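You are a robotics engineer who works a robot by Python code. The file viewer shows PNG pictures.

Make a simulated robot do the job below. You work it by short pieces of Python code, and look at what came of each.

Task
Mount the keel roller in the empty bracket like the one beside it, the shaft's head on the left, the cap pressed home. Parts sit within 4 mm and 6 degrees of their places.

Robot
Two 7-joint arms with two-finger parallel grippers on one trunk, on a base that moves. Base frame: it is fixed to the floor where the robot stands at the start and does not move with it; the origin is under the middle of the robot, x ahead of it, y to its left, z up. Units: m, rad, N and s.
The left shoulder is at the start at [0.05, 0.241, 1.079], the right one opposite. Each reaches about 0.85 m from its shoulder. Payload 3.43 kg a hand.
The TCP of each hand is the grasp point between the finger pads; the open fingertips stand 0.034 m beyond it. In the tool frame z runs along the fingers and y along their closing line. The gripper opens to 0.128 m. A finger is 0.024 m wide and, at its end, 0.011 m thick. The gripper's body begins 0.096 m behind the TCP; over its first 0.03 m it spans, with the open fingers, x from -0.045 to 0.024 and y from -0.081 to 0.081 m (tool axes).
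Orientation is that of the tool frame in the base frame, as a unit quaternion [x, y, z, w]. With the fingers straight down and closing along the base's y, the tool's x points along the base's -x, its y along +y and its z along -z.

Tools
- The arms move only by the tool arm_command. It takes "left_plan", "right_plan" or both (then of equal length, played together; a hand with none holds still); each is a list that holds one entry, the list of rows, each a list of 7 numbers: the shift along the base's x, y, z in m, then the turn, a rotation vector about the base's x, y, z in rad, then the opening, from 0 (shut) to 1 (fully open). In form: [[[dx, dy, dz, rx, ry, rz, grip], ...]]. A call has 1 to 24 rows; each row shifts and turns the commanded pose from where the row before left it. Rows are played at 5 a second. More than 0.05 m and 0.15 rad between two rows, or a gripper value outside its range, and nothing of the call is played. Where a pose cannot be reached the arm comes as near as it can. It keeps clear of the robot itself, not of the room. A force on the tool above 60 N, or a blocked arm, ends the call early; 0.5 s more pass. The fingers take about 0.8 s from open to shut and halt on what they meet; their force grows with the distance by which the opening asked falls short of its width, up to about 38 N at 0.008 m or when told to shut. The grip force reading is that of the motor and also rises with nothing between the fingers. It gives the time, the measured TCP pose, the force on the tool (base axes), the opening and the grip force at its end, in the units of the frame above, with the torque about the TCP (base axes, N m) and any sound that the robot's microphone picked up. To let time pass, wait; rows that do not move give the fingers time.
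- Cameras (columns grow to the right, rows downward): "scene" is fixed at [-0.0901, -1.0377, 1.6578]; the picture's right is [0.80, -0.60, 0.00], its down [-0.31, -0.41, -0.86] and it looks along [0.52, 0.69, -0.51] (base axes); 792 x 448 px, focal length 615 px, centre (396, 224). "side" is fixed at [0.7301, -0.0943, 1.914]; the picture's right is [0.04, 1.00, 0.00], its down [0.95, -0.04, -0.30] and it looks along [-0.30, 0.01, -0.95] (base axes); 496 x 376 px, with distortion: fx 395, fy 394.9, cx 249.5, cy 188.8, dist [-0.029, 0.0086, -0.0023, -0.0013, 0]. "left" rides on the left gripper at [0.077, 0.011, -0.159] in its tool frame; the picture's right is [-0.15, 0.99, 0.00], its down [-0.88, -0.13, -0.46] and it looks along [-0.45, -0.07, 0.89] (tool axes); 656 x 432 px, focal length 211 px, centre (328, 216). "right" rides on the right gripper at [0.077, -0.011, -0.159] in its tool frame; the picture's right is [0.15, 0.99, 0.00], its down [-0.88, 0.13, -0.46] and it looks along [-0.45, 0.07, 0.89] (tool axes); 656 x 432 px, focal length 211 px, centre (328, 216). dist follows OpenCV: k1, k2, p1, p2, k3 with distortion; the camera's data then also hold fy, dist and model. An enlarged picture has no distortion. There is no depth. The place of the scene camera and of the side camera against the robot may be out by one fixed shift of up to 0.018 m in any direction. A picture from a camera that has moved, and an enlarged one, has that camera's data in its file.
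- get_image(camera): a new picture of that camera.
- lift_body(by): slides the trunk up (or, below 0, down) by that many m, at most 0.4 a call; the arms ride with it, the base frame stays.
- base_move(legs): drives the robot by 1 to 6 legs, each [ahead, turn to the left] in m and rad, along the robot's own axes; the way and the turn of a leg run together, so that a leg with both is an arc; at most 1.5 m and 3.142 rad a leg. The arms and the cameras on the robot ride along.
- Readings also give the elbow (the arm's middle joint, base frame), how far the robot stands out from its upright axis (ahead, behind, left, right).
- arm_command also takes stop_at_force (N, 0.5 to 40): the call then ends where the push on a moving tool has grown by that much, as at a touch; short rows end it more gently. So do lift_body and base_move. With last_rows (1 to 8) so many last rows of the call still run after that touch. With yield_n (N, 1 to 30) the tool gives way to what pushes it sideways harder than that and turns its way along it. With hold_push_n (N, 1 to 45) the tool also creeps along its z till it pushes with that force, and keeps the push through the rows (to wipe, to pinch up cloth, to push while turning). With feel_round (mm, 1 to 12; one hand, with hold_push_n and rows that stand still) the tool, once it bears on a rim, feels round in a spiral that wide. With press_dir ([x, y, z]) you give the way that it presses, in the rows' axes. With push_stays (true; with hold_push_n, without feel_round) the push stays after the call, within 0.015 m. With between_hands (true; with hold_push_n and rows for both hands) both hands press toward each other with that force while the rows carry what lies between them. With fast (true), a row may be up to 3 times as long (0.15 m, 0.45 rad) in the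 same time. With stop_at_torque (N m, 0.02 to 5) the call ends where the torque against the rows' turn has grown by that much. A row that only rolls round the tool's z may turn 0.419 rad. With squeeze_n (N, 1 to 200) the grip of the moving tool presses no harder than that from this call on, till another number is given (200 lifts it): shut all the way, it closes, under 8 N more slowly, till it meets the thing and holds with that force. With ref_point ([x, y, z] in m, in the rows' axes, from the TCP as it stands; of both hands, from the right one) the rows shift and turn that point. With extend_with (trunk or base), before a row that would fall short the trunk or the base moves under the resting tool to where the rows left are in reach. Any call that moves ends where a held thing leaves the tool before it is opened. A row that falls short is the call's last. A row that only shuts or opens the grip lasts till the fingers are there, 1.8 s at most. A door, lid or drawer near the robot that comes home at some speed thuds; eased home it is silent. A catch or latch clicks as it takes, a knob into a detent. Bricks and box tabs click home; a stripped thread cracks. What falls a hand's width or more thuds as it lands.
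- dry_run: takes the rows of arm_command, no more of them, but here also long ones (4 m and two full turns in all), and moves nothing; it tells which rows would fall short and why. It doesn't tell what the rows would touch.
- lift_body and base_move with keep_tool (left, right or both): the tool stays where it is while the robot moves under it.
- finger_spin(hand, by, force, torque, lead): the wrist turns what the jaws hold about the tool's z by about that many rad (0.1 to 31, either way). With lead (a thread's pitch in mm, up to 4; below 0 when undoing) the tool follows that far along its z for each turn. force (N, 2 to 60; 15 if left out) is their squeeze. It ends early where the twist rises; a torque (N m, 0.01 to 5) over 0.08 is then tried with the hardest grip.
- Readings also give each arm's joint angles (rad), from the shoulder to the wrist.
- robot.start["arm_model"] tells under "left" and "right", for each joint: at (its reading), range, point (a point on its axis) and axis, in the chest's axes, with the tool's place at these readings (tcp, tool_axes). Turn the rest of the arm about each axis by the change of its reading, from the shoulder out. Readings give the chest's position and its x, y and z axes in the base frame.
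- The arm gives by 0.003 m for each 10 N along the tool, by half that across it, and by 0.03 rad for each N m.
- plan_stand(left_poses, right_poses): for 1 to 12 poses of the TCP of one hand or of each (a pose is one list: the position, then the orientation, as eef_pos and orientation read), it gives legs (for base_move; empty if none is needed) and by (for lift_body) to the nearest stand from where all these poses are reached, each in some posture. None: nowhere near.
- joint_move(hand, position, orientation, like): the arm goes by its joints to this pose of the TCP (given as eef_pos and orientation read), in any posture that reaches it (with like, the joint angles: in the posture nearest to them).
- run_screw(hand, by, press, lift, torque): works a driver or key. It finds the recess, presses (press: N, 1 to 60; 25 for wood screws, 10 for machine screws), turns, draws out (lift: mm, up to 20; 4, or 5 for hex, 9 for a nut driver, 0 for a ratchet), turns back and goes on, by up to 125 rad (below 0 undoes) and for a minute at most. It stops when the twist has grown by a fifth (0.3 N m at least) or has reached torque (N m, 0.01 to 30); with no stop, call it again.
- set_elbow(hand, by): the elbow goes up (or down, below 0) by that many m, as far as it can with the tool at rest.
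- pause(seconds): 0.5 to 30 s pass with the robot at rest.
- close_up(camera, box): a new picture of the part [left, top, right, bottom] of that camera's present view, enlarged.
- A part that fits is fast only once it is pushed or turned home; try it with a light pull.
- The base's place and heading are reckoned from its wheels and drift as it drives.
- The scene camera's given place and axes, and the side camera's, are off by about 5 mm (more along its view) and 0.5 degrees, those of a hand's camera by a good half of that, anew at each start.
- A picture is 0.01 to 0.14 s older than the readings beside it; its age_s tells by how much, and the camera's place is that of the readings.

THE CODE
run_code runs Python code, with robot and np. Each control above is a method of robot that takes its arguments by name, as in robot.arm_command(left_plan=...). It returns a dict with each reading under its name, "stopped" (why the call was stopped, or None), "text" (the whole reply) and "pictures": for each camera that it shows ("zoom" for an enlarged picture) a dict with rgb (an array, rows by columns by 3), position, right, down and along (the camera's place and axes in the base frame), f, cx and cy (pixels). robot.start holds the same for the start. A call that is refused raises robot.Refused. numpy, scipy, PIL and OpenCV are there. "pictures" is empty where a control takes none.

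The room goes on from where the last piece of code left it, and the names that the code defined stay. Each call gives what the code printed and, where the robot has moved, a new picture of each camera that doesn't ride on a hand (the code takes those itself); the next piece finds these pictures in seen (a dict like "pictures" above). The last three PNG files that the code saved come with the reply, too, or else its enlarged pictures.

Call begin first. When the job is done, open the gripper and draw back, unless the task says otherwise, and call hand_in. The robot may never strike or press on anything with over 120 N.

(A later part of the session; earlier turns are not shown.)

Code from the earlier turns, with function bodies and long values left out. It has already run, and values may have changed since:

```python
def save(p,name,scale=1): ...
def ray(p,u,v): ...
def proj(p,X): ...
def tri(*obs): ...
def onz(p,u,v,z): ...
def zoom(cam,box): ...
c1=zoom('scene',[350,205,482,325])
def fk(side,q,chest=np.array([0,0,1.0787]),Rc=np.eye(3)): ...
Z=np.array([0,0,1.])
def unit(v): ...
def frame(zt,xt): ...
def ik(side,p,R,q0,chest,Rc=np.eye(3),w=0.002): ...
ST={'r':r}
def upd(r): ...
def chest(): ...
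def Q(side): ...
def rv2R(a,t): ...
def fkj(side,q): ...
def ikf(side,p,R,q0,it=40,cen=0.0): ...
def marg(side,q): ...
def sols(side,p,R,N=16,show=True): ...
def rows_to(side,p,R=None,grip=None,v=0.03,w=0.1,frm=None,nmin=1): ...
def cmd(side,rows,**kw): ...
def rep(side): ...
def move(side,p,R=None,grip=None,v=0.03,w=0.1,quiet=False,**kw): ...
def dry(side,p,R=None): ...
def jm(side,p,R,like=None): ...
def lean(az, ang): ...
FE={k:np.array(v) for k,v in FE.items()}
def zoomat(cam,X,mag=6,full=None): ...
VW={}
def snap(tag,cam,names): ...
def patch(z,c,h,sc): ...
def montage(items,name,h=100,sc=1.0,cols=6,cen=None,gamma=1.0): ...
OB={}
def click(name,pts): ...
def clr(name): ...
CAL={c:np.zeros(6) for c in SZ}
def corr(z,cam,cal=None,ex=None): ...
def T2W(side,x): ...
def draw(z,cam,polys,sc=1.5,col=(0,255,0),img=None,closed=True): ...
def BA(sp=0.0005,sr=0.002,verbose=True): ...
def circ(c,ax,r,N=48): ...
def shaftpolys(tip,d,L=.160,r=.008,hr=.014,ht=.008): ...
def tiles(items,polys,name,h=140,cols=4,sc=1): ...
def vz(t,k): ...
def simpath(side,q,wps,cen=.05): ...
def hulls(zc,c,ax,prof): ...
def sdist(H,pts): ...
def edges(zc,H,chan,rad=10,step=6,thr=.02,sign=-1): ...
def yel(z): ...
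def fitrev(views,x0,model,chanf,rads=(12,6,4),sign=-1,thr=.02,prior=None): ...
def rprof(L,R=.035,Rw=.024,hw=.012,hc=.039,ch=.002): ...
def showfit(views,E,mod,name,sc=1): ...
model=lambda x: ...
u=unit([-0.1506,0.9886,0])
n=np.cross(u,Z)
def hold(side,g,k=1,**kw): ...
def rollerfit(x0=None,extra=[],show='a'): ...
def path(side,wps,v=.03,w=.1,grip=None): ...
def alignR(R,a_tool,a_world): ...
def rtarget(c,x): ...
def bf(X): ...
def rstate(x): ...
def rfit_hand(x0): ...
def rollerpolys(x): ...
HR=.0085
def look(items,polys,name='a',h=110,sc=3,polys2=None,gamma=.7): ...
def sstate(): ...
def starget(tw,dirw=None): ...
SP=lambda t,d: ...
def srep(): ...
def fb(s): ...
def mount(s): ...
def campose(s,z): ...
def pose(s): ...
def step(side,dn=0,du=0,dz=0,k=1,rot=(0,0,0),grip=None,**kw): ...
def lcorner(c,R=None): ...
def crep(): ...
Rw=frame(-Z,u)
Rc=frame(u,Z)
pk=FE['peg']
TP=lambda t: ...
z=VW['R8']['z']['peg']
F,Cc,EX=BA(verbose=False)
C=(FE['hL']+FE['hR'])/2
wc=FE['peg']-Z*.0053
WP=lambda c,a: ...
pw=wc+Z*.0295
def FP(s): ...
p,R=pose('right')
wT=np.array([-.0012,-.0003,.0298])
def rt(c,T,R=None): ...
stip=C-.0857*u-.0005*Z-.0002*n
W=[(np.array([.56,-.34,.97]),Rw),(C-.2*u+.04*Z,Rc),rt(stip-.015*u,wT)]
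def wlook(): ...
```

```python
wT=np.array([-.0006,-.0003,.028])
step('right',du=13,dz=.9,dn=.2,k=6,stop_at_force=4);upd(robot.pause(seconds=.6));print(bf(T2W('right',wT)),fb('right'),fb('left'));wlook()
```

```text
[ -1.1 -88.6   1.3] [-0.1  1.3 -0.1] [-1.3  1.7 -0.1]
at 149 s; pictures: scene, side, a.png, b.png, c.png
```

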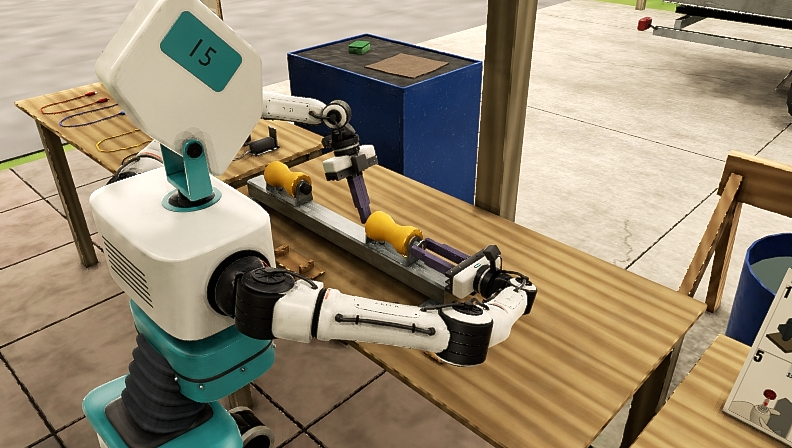

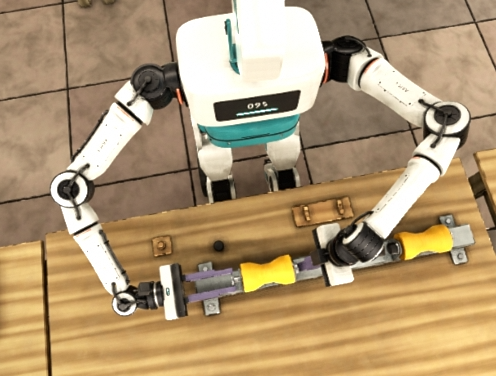

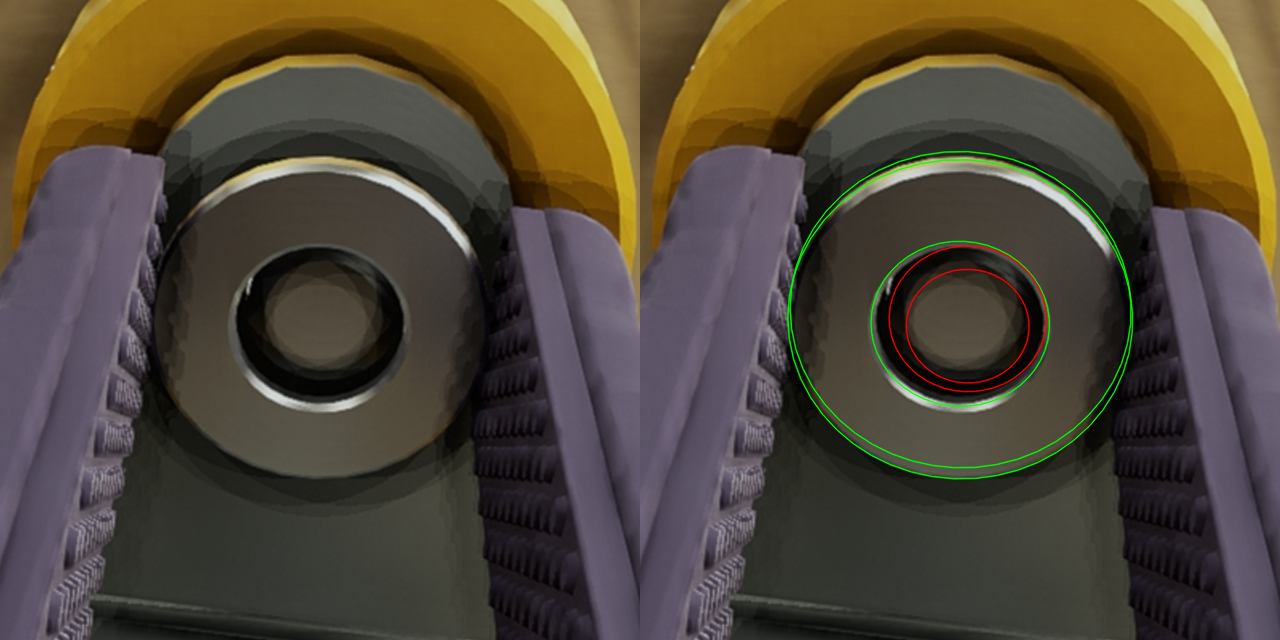

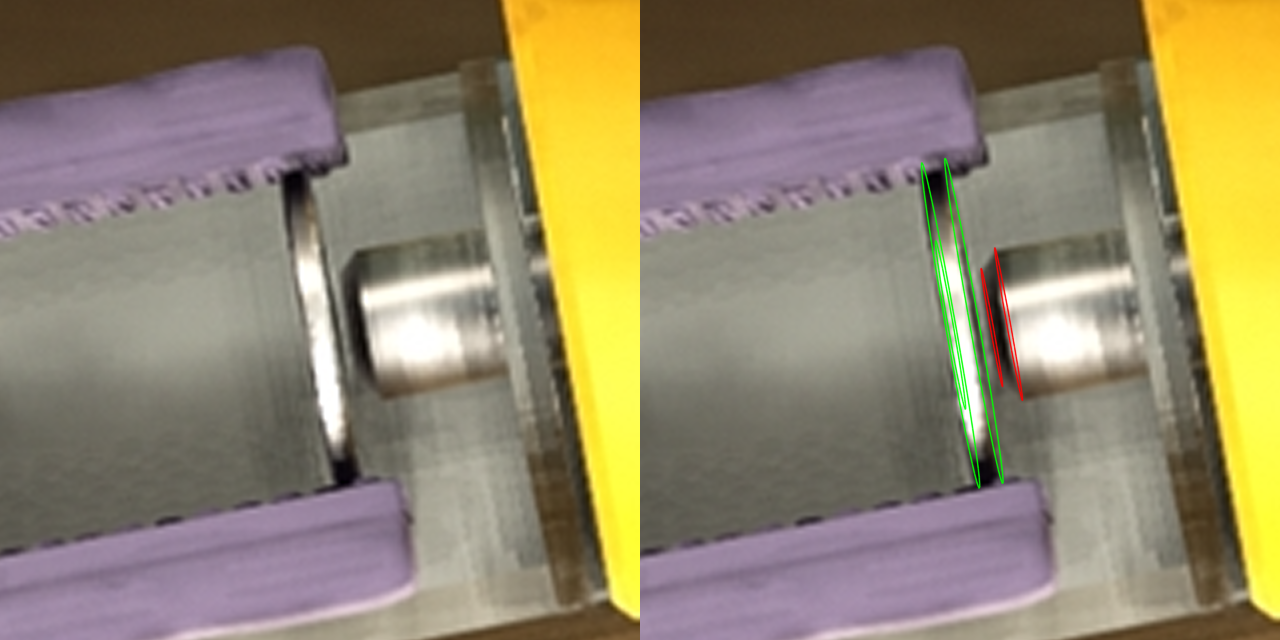

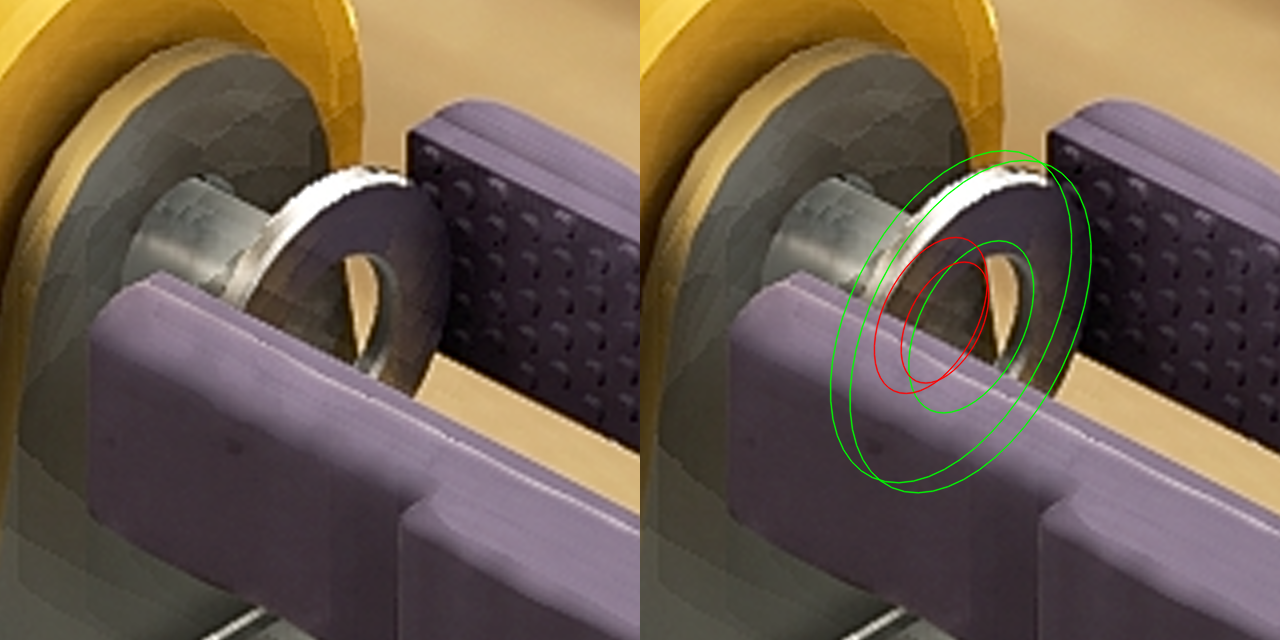

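```python
r=step('right',du=14,k=14,stop_at_force=4);upd(robot.pause(seconds=.6));print(bf(T2W('right',wT)),fb('right'),fb('left'));wlook()
```

```text
[ -1.8 -76.1   0.4] [ 2.  -1.7  1. ] [-0.2  2.6  0. ]
at 152 s; pictures: scene, side, a.png, b.png, c.png
```

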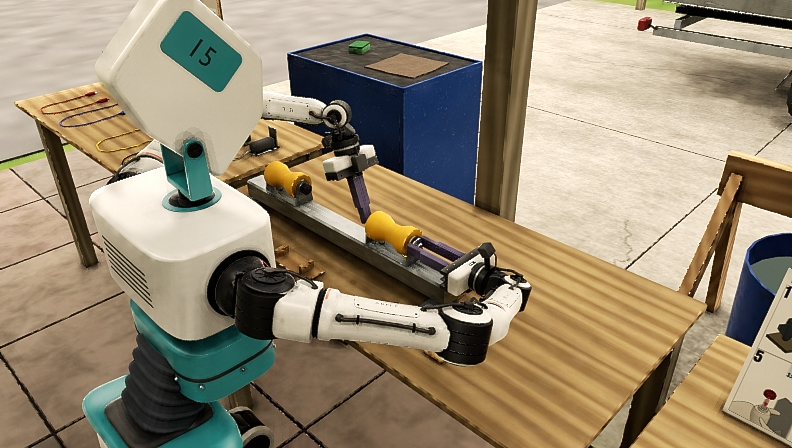

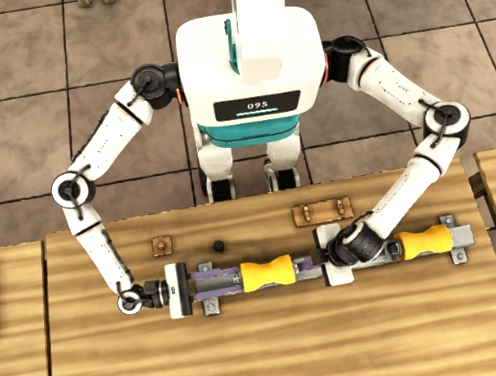

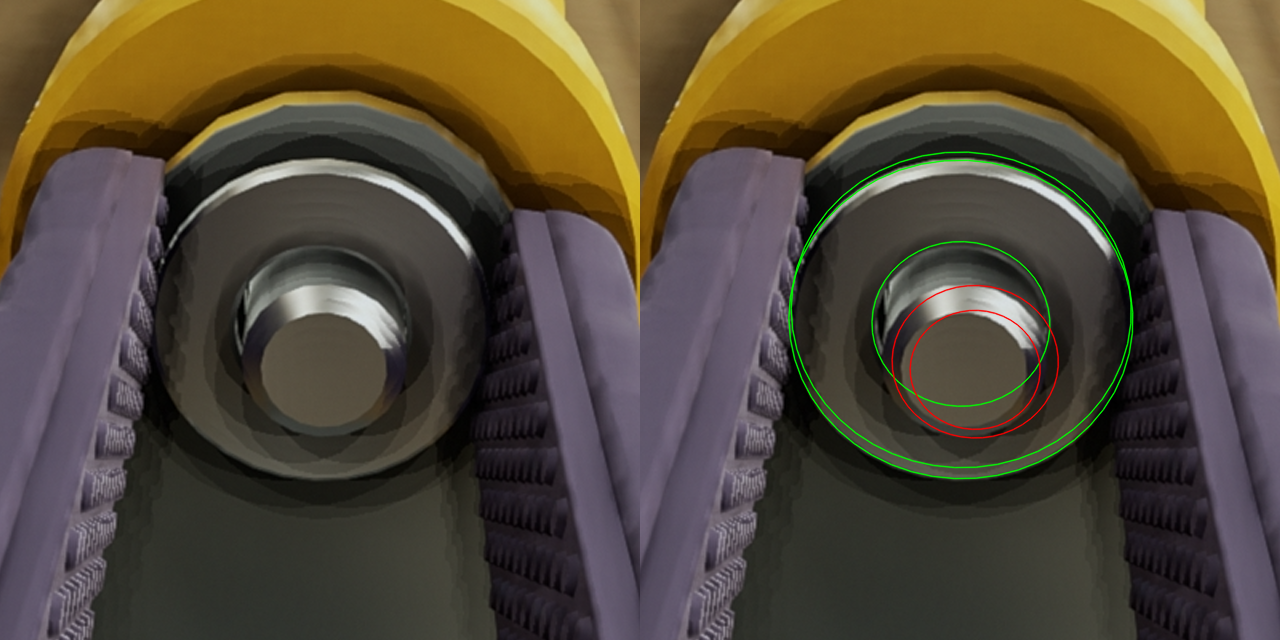

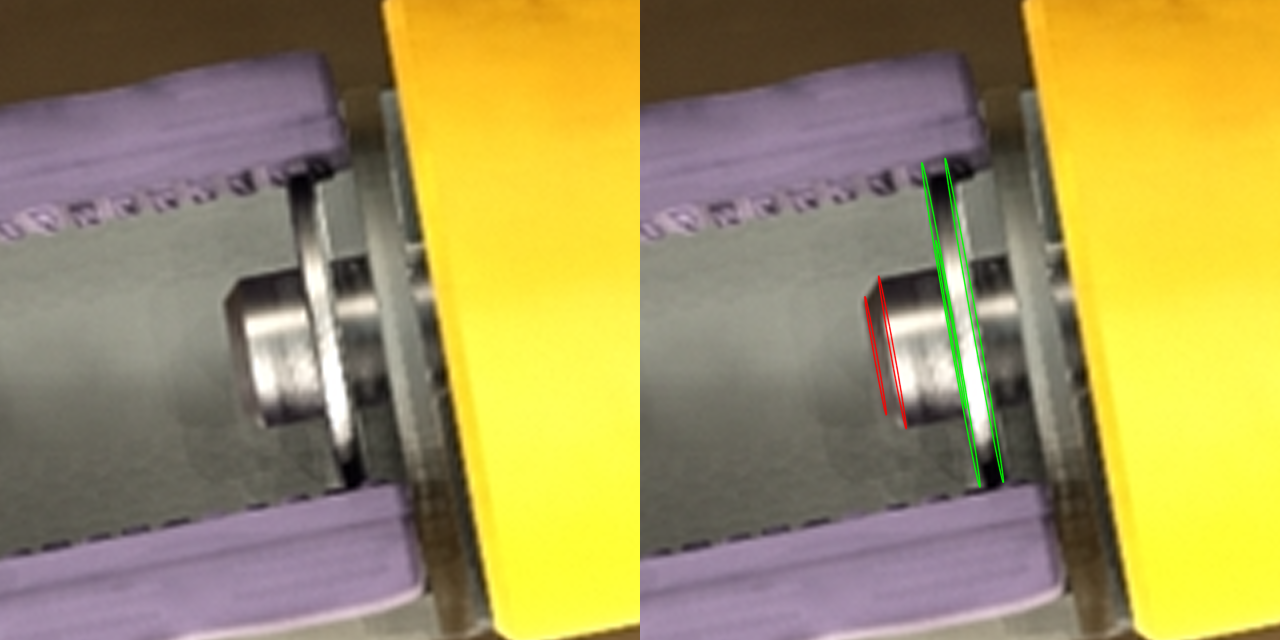

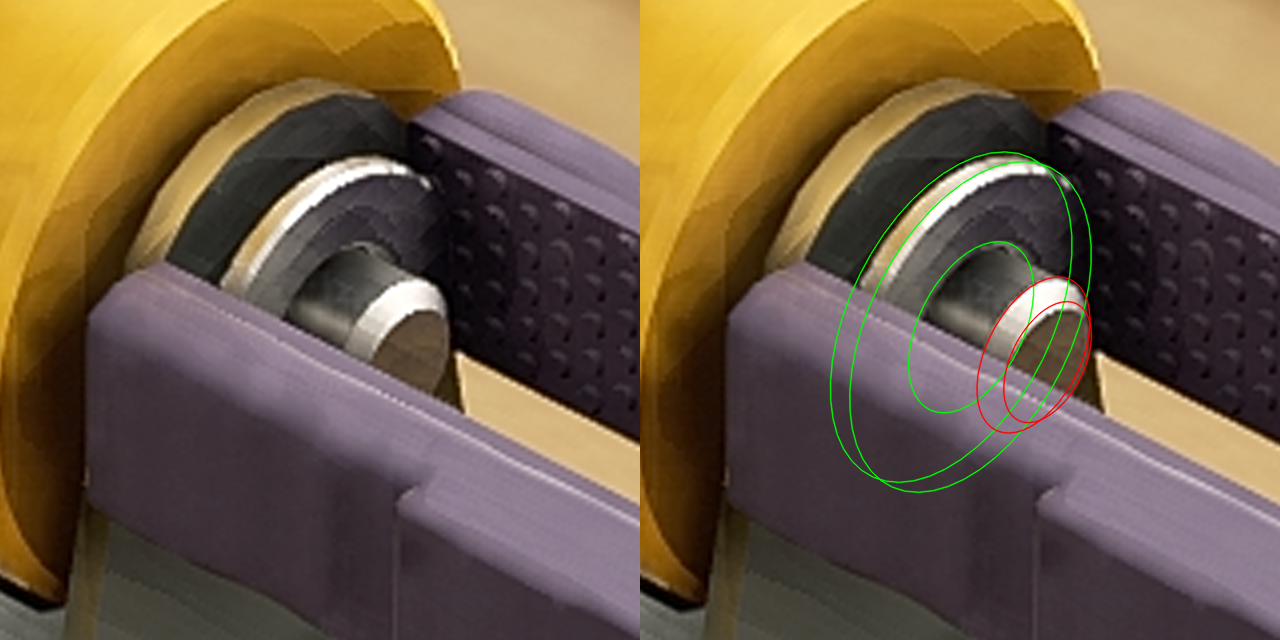

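```python
step('right',du=-1,dn=.4)
hold('right',.32)
step('right',du=-11,k=4);hold('right',.175)
save(zoomat('side',stip),'a.png',2)
r=step('right',du=12,k=12,stop_at_force=3);upd(robot.pause(seconds=.5));print(bf(T2W('right',[0,0,.034])),fb('right'),fb('left'))
step('right',du=-30,k=6);upd(robot.pause(seconds=.5))
save(zoomat('side',stip),'b.png',2);save(zoomat('right',stip),'c.png',1.5)
```

```text
right t 153.7 p [ 0.6578 -0.1578  0.9111] z [-0.149   0.9888  0.001 ] x [ 0.001  -0.0009  1.    ] F [-0.1, -0.8, -0.6] T [-0.02, -0.01, 0.01] w 0.0414 g 0.0 q [ 1.33  0.85 -1.74  1.22  0.1   1.24 -1.97]
right t 156.0 p [ 0.6592 -0.1683  0.9106] z [-0.1481  0.989   0.0001] x [0.0015 0.0001 1.    ] F [0.0, -0.4, 0.5] T [0.03, 0.03, 0.0] w 0.0222 g 0.1 q [ 1.33  0.87 -1.73  1.2   0.1   1.27 -1.96]
STOPPED stopped in row 11 (right hand): the force on the tool changed by as much as was asked; the commanded pose now lies on the row's line, as far along as the tool got
[ -1.6 -72.6   1.7] [-0.8 -0.3 -0.6] [ 0.8 -0.1 -0.3]
at 161 s; pictures: scene, side, a.png, b.png, c.png
```

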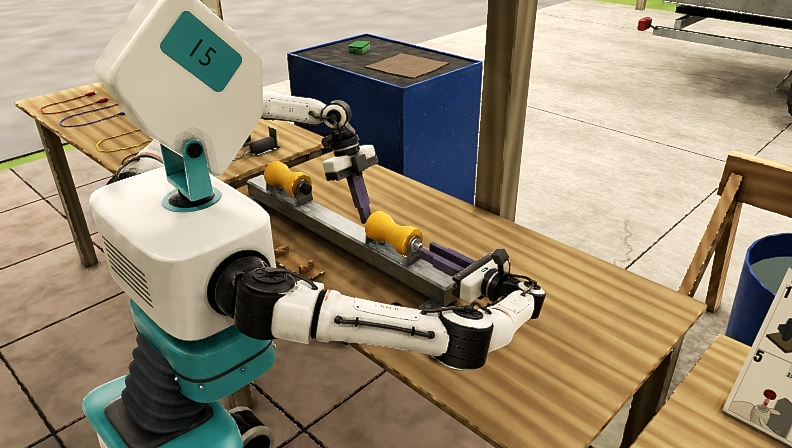

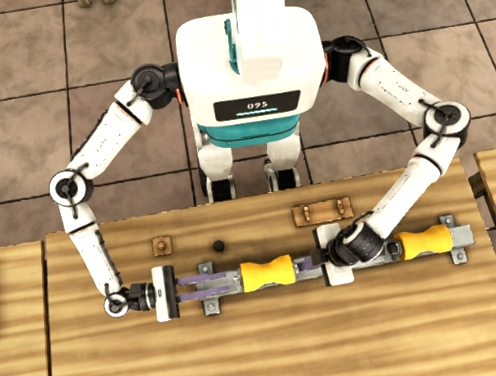

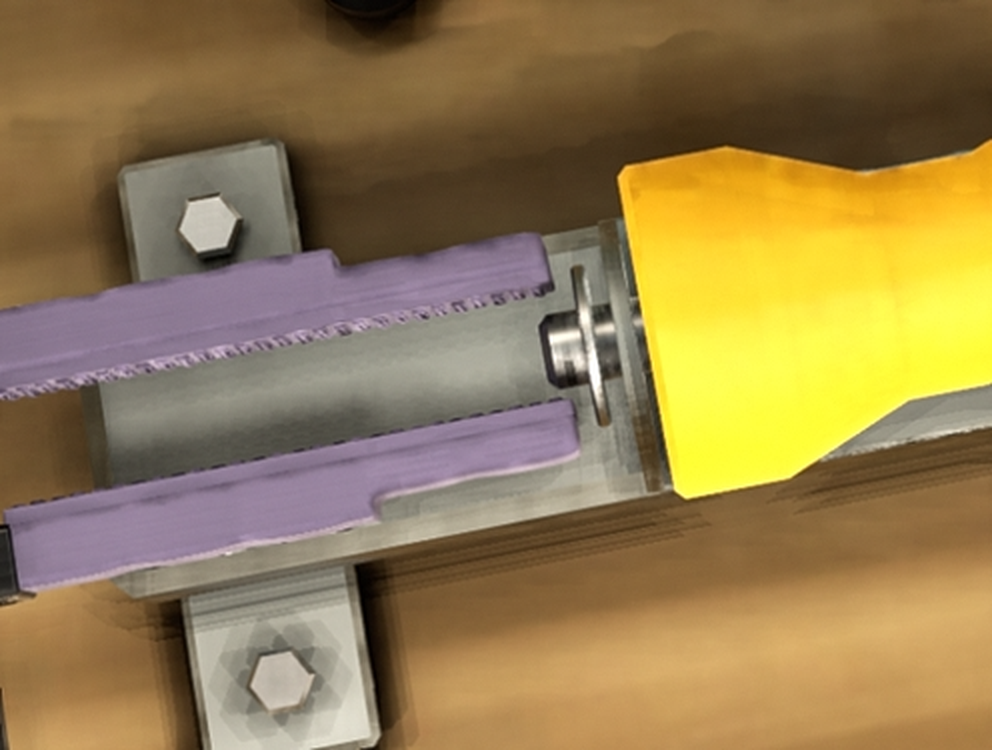

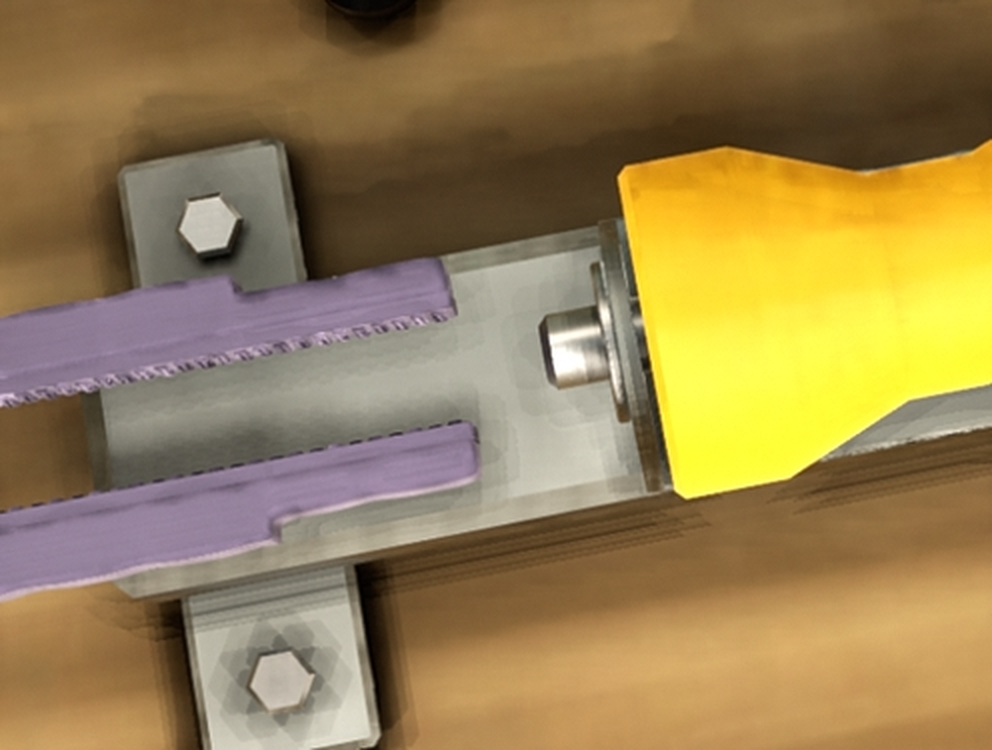

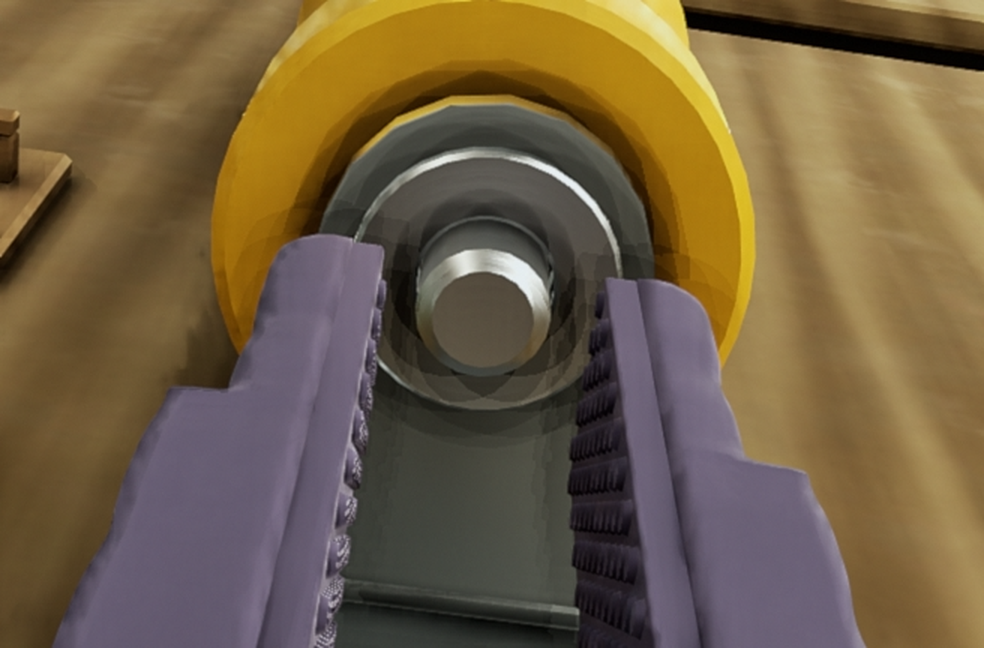

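```python
cp=FE['cap'];print(cp)
W=[(C-.2*u+.05*Z,Rc),(np.array([.57,-.26,.98]),Rw),(cp+[0,0,.13],Rw),(cp+[0,0,.05],Rw)]
print(robot.dry_run(right_plan=[path('right',W,v=.1,w=.3)])['text'])
move('right',*W[0],grip=.35,quiet=True);move('right',*W[1],quiet=True);move('right',*W[2],quiet=True);move('right',*W[3],v=.015);upd(robot.pause(seconds=.5))
CH=.016;CR=.0135
CP=lambda top,a:[circ(top,a,CR-.002),circ(top-a*.002,a,CR),circ(top-a*CH,a,CR)]
look([('right',cp)],CP(cp,Z),'a',h=165,sc=2,gamma=.6,polys2=FP('right'))
tiles([(c1,'scene',cp-.008*Z),(vz('R5','cap'),'right',cp-.008*Z),(vz('L4','cap'),'left',cp-.008*Z),(vz('R2','cap'),'right',cp-.008*Z)],CP(cp,Z),'b',h=300,cols=2,sc=3)
```

```text
[ 0.5535 -0.1823  0.8162]
every row is in reach
right t 168.6 p [ 0.5538 -0.1827  0.8664] z [-0.0005  0.0002 -1.    ] x [-0.154   0.9881  0.0003] F [-0.1, -0.6, 0.2] T [0.0, 0.0, 0.01] w 0.0451 g 0.0 q [ 2.08  0.62 -2.1   1.94 -1.25  1.24 -0.44]
at 169 s; pictures: scene, side, a.png, b.png
```

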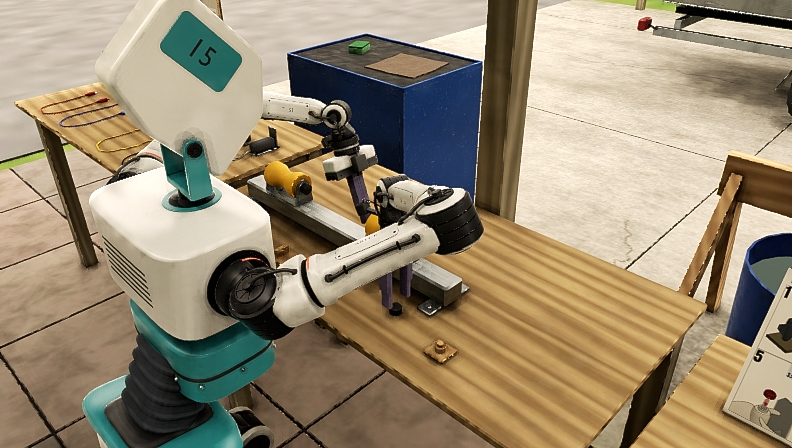

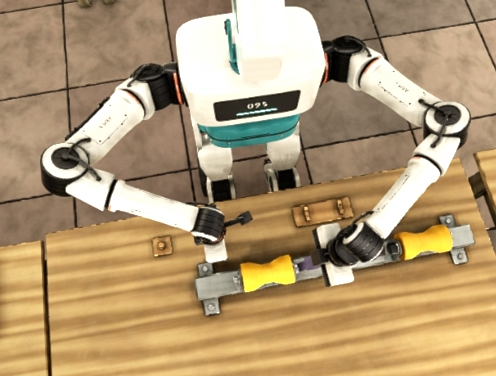

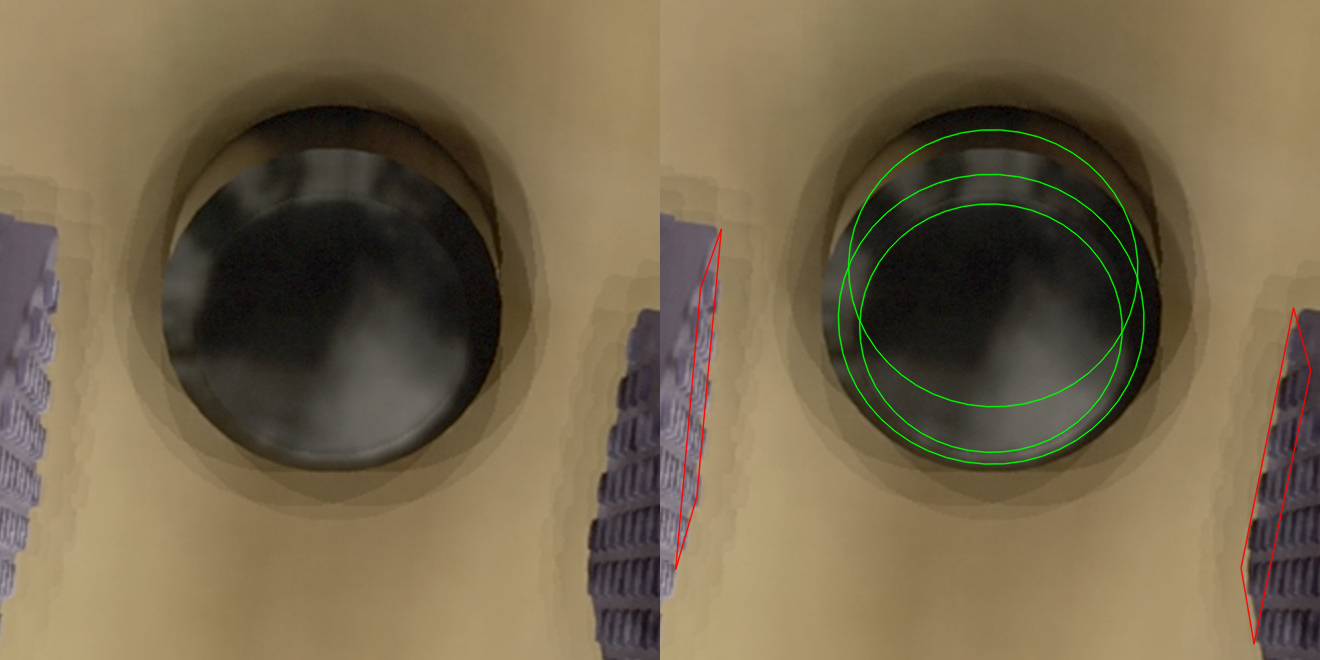

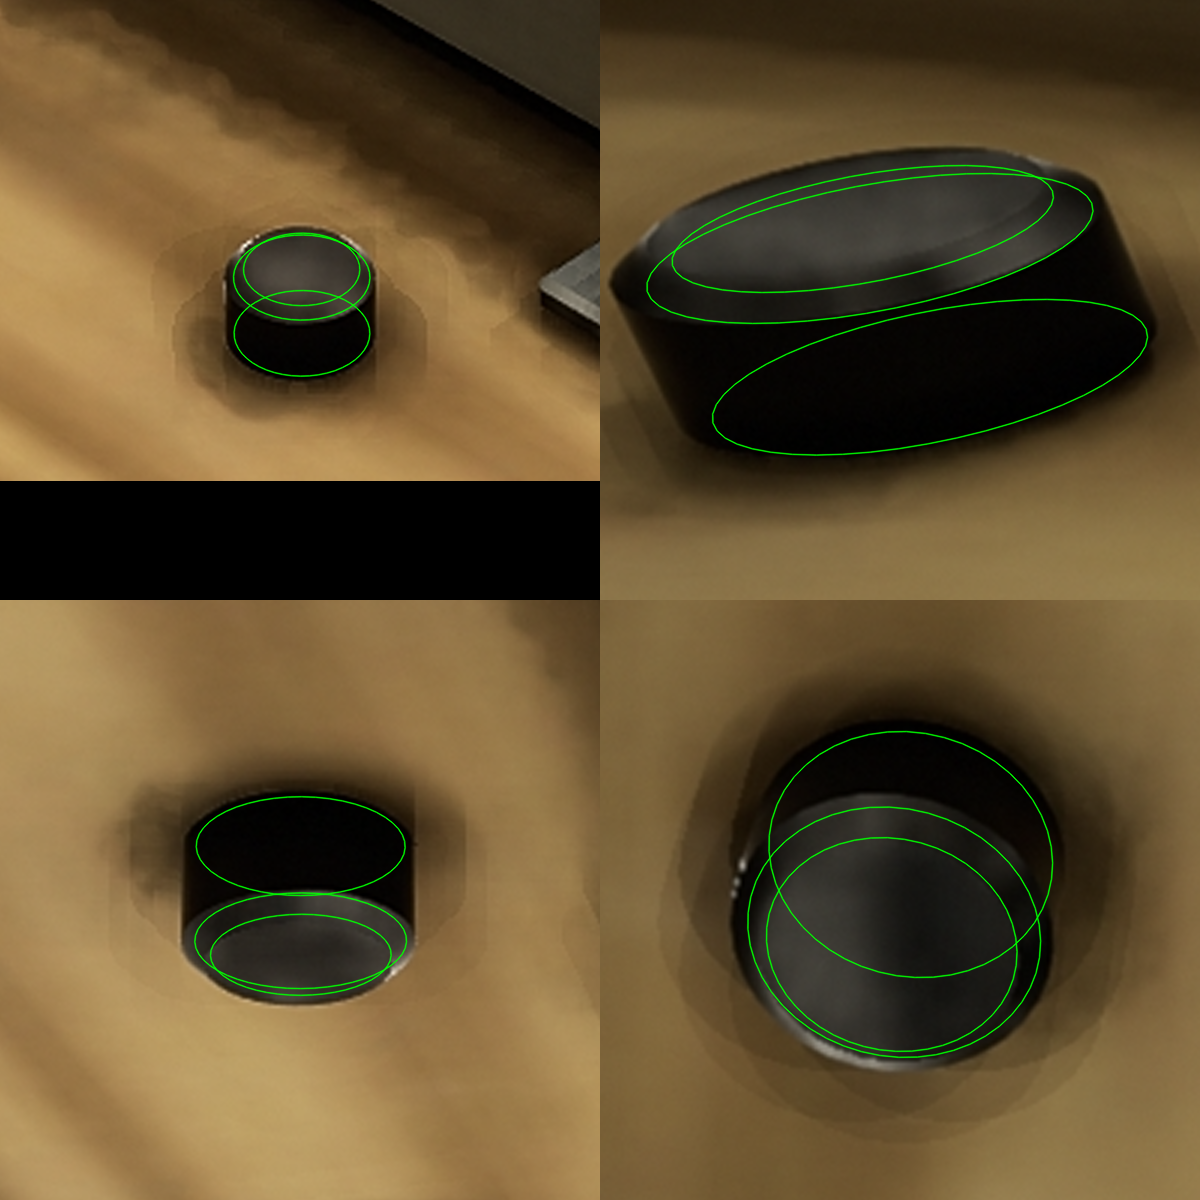

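```python
CH=.0168;CR=.015;cp=FE['cap']+.0005*Z+.0004*u
CP=lambda top,a:[circ(top,a,CR-.003),circ(top-a*.003,a,CR),circ(top-a*CH,a,CR)]
pc=np.array([cp[0],cp[1],.8368])
move('right',pc+.008*Z,Rw,grip=.31,v=.008,quiet=True)
move('right',pc,Rw,v=.002,stop_at_force=4);upd(robot.pause(seconds=.5))
p,R=pose('right');print(R.T@(cp-p))
look([('scene',cp)],CP(cp,Z),'b',h=80,sc=4,gamma=.8,polys2=FP('right'))
hold('right',.245);hold('right',0.,2,squeeze_n=200);upd(robot.pause(seconds=.5))
p,R=pose('right');cT=R.T@(cp-p);print(cT)
step('right',dz=50,k=5);upd(robot.pause(seconds=.5));rep('right');cT[1]=-.0002
c=T2W('right',cT);a=-pose('right')[1][:,2]
look([('right',c)],CP(c,a),'a',h=165,sc=2,gamma=.6,polys2=FP('right'))
```

```text
right t 171.5 p [ 0.5528 -0.1824  0.8359] z [ 0.      0.0029 -1.    ] x [-0.1534  0.9882  0.0028] F [-1.0, -0.5, -0.2] T [0.02, 0.0, 0.05] w 0.0402 g 0.1 q [ 2.03  0.6  -2.14  1.95 -1.31  1.17 -0.41]
[0.0003 0.0008 0.0194]
right t 172.8 p [ 0.5527 -0.1823  0.8362] z [ 0.0002  0.0028 -1.    ] x [-0.1535  0.9881  0.0027] F [-0.1, -0.3, 1.4] T [0.0, 0.02, 0.0] w 0.031 g 0.0 q [ 2.03  0.6  -2.14  1.95 -1.31  1.17 -0.41]
right t 173.6 p [ 0.5527 -0.1823  0.8363] z [ 0.0003  0.0028 -1.    ] x [-0.1535  0.9881  0.0027] F [-0.2, -0.1, 0.8] T [-0.02, 0.0, -0.02] w 0.0285 g 38.3 q [ 2.03  0.6  -2.14  1.95 -1.31  1.17 -0.41]
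[0.0003 0.0008 0.0195]
right t 176.0 p [ 0.5527 -0.1834  0.8868] z [-0.0003  0.0023 -1.    ] x [-0.153   0.9882  0.0023] F [-0.1, 0.0, 0.0] T [-0.02, 0.01, 0.03] w 0.0285 g 38.1 q [ 2.11  0.63 -2.08  1.94 -1.21  1.27 -0.45]
at 176 s; pictures: scene, side, b.png, a.png
```

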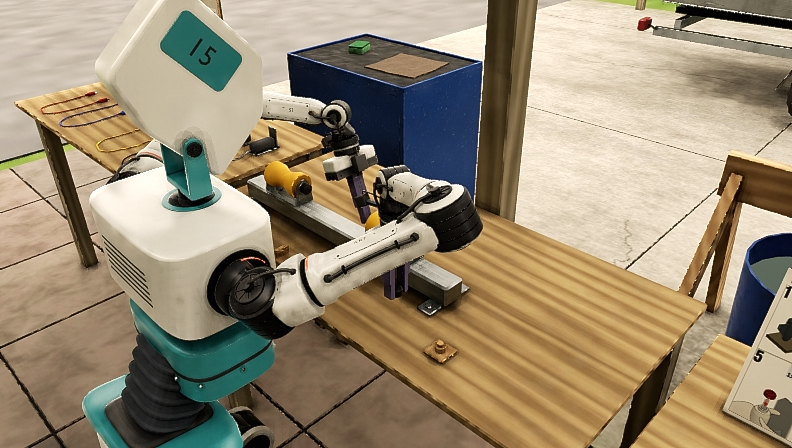

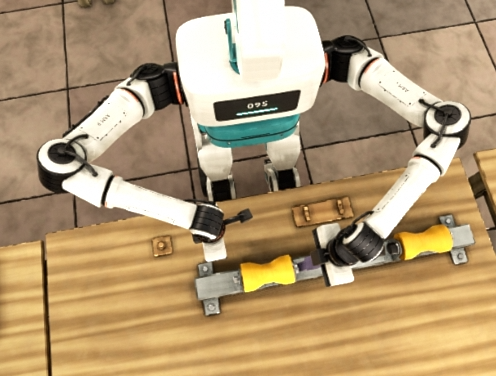

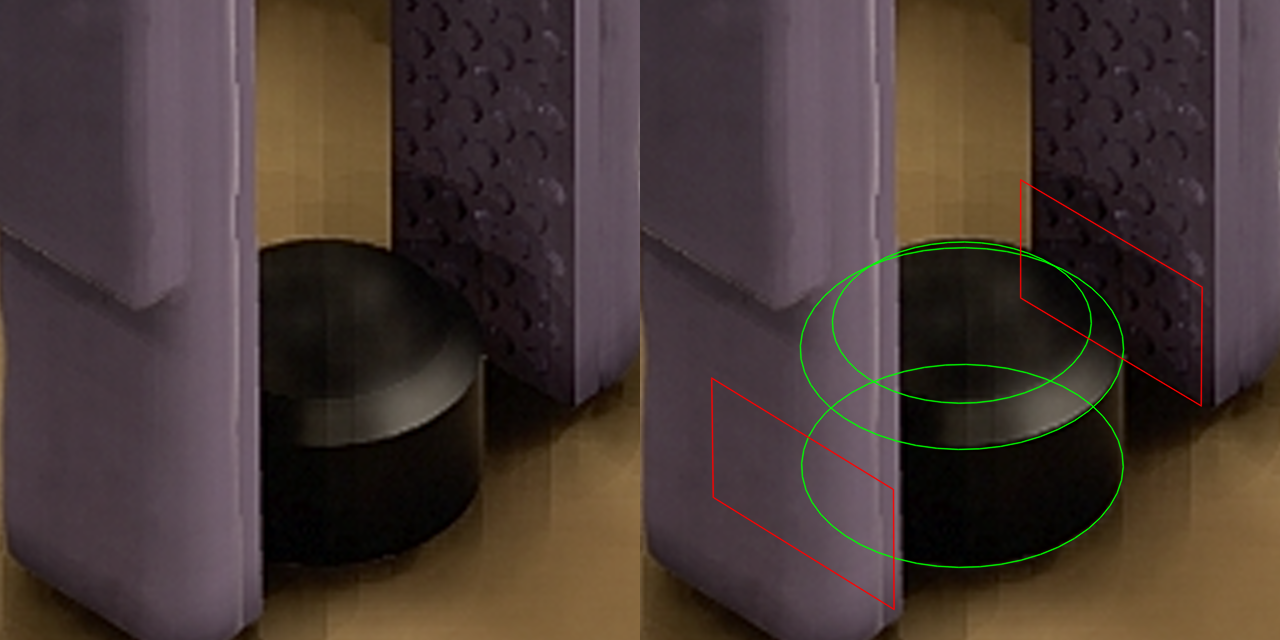

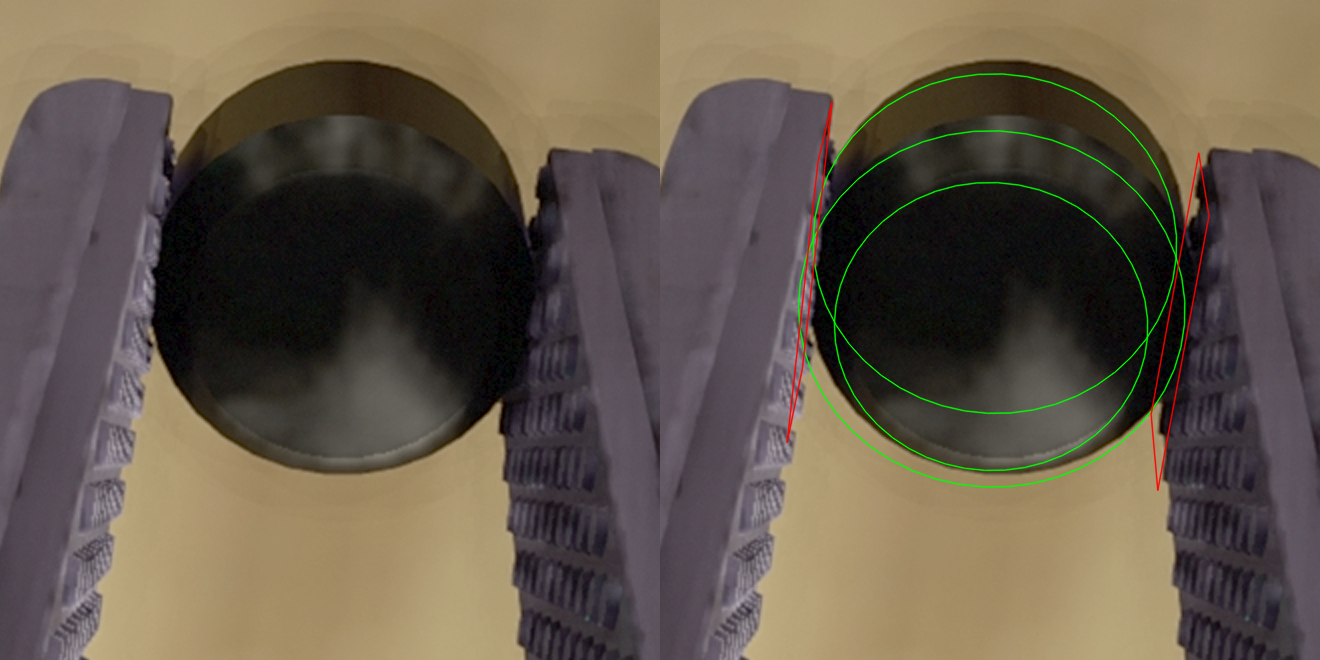

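```python
cT=np.array([.0008,.0001,.0197]);rimT=cT+[0,0,CH]
move('right',np.array([.555,-.21,.95]),Rw,quiet=True);move('right',np.array([.57,-.27,.98]),Rw,quiet=True)
move('right',C-.2*u+.04*Z,Rc,w=.08,quiet=True)
move('right',*rt(stip-.015*u,rimT),v=.012)
move('right',*rt(stip-.004*u,rimT),v=.003,stop_at_force=4);upd(robot.pause(seconds=.6));print(bf(T2W('right',rimT)),fb('right'),fb('left'))
def clook(top=None):
    c=T2W('right',cT) if top is None else top;a=-pose('right')[1][:,2] if top is None else -u
    wp=TP(stip)+[circ(stip+.0128*u-.0005*Z,u,.017)]
    look([('right',c+.008*u)],CP(c,a),'a',h=200,sc=1.6,gamma=.7,polys2=wp)
    look([('side',c+.012*u)],CP(c,a),'b',h=80,sc=4,gamma=.8,polys2=wp)
    look([('scene',c+.012*u)],CP(c,a),'c',h=80,sc=4,gamma=.7,polys2=wp)
clook()
```

```text
right t 184.5 p [ 0.6628 -0.1906  0.9076] z [-0.1555  0.9878  0.0045] x [ 0.0051 -0.0038  1.    ] F [-0.6, 0.0, 0.1] T [0.03, -0.02, -0.01] w 0.0285 g 37.7 q [ 1.32  0.87 -1.73  1.13  0.09  1.35 -1.96]
right t 185.8 p [ 0.6634 -0.1803  0.9093] z [-0.146   0.9893 -0.0032] x [-0.0036  0.0027  1.    ] F [-0.1, -0.8, -0.6] T [-0.03, 0.02, -0.04] w 0.0285 g 38.1 q [ 1.32  0.87 -1.72  1.17  0.09  1.3  -1.96]
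[  0.8 -90.6  -0.1] [ 0.7 -0.4  0.1] [ 0.6  0.6 -0.6]
at 186 s; pictures: scene, side, a.png, b.png, c.png
```

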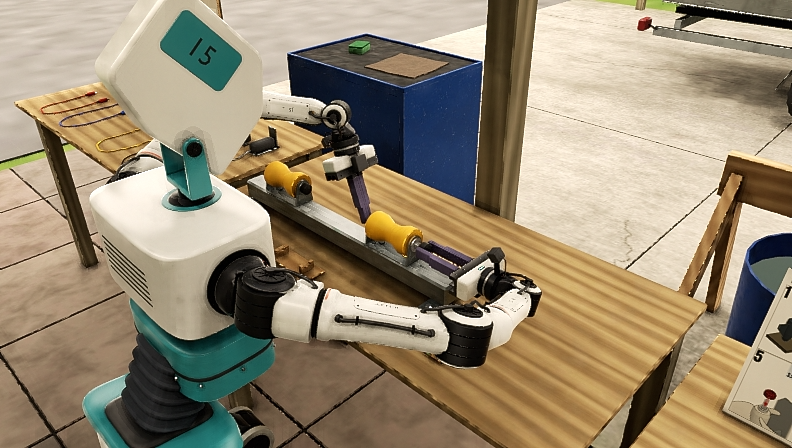

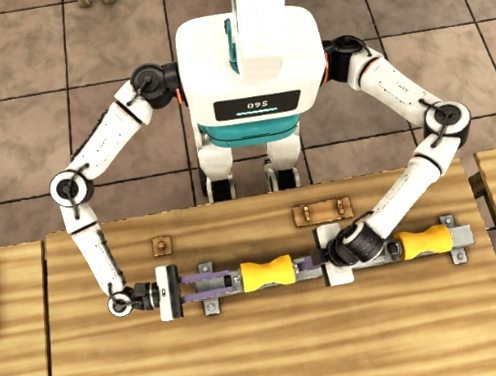

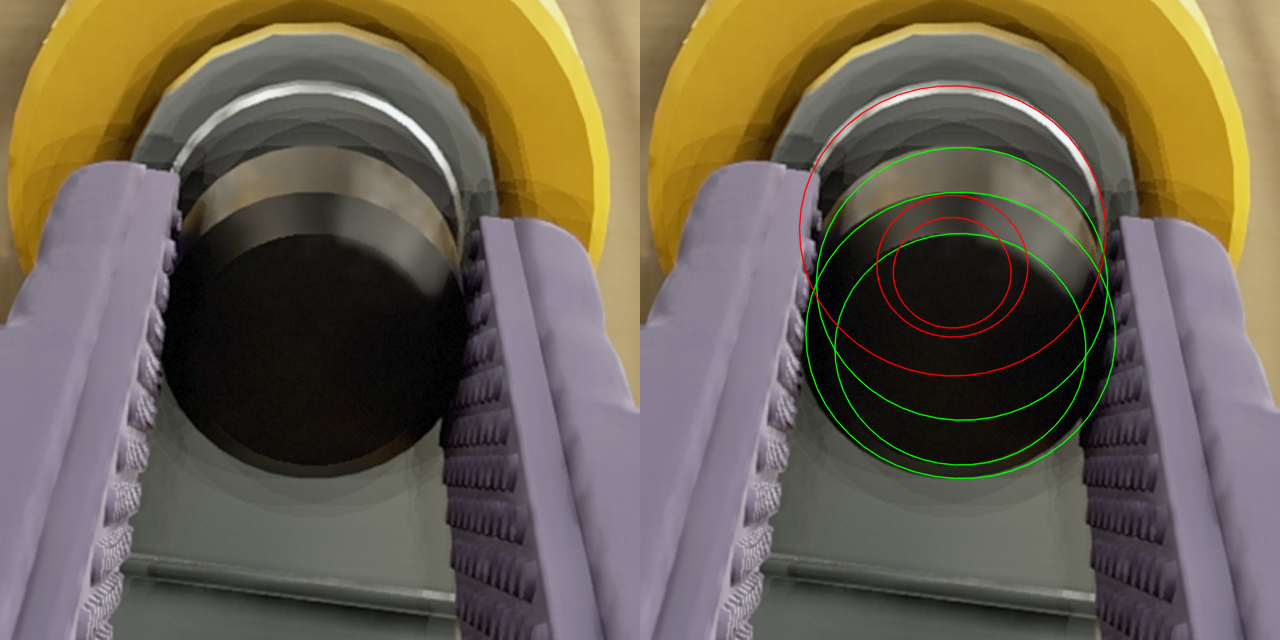

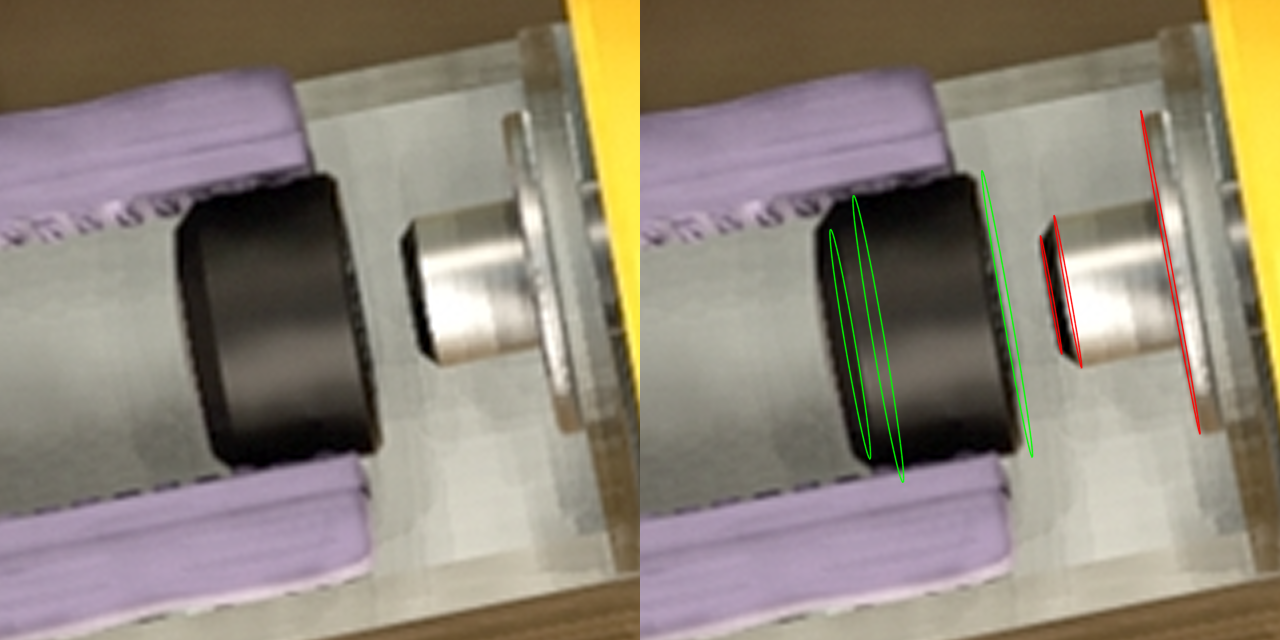

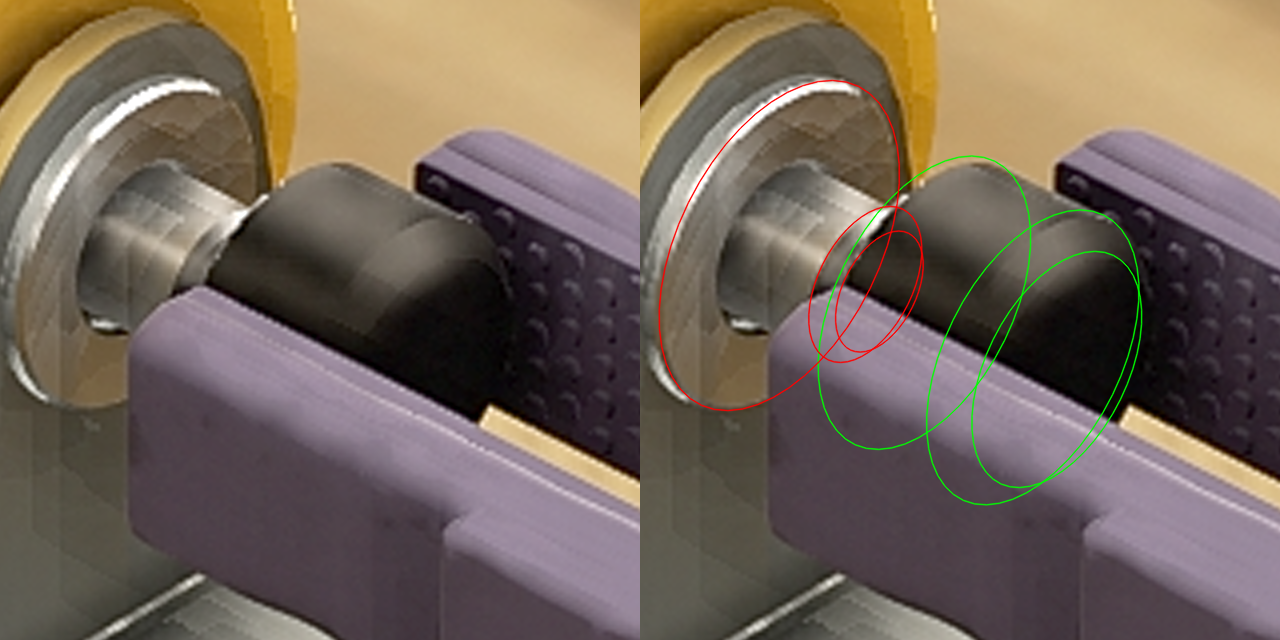

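```python
cT=cT-[0,0,.001];rimT=cT+[0,0,CH]
step('right',dn=-.6,dz=-.3,du=2)
for i in range(5):
    step('left',du=-1.2,k=2);upd(robot.pause(seconds=.5));crep()
    if fb('left')[1]>22: break
print(ST['r']['left_wrist_torque'])
save(zoomat('side',C,mag=4),'a.png',2)
```

```text
corner [ 1.  78.2 -3.7] FL [-0.   1.9  0.1] FR [0.  0.3 0.9]
corner [-0.3 78.  -4.4] FL [-0.6  3.4  0.4] FR [-0.7 -0.4 -1.1]
corner [ 0.1 78.  -4.8] FL [ 0.2  5.2 -0.1] FR [0.1 0.2 0.2]
corner [ 2.  77.8 -4.7] FL [-0.8  7.4  0.1] FR [-0.5 -0.2  0.2]
corner [ 2.6 77.5 -4.6] FL [0.1 9.9 0.9] FR [ 0.6 -1.  -0.5]
[0.3, 0.04, -0.04]
at 192 s; pictures: scene, side, a.png
```

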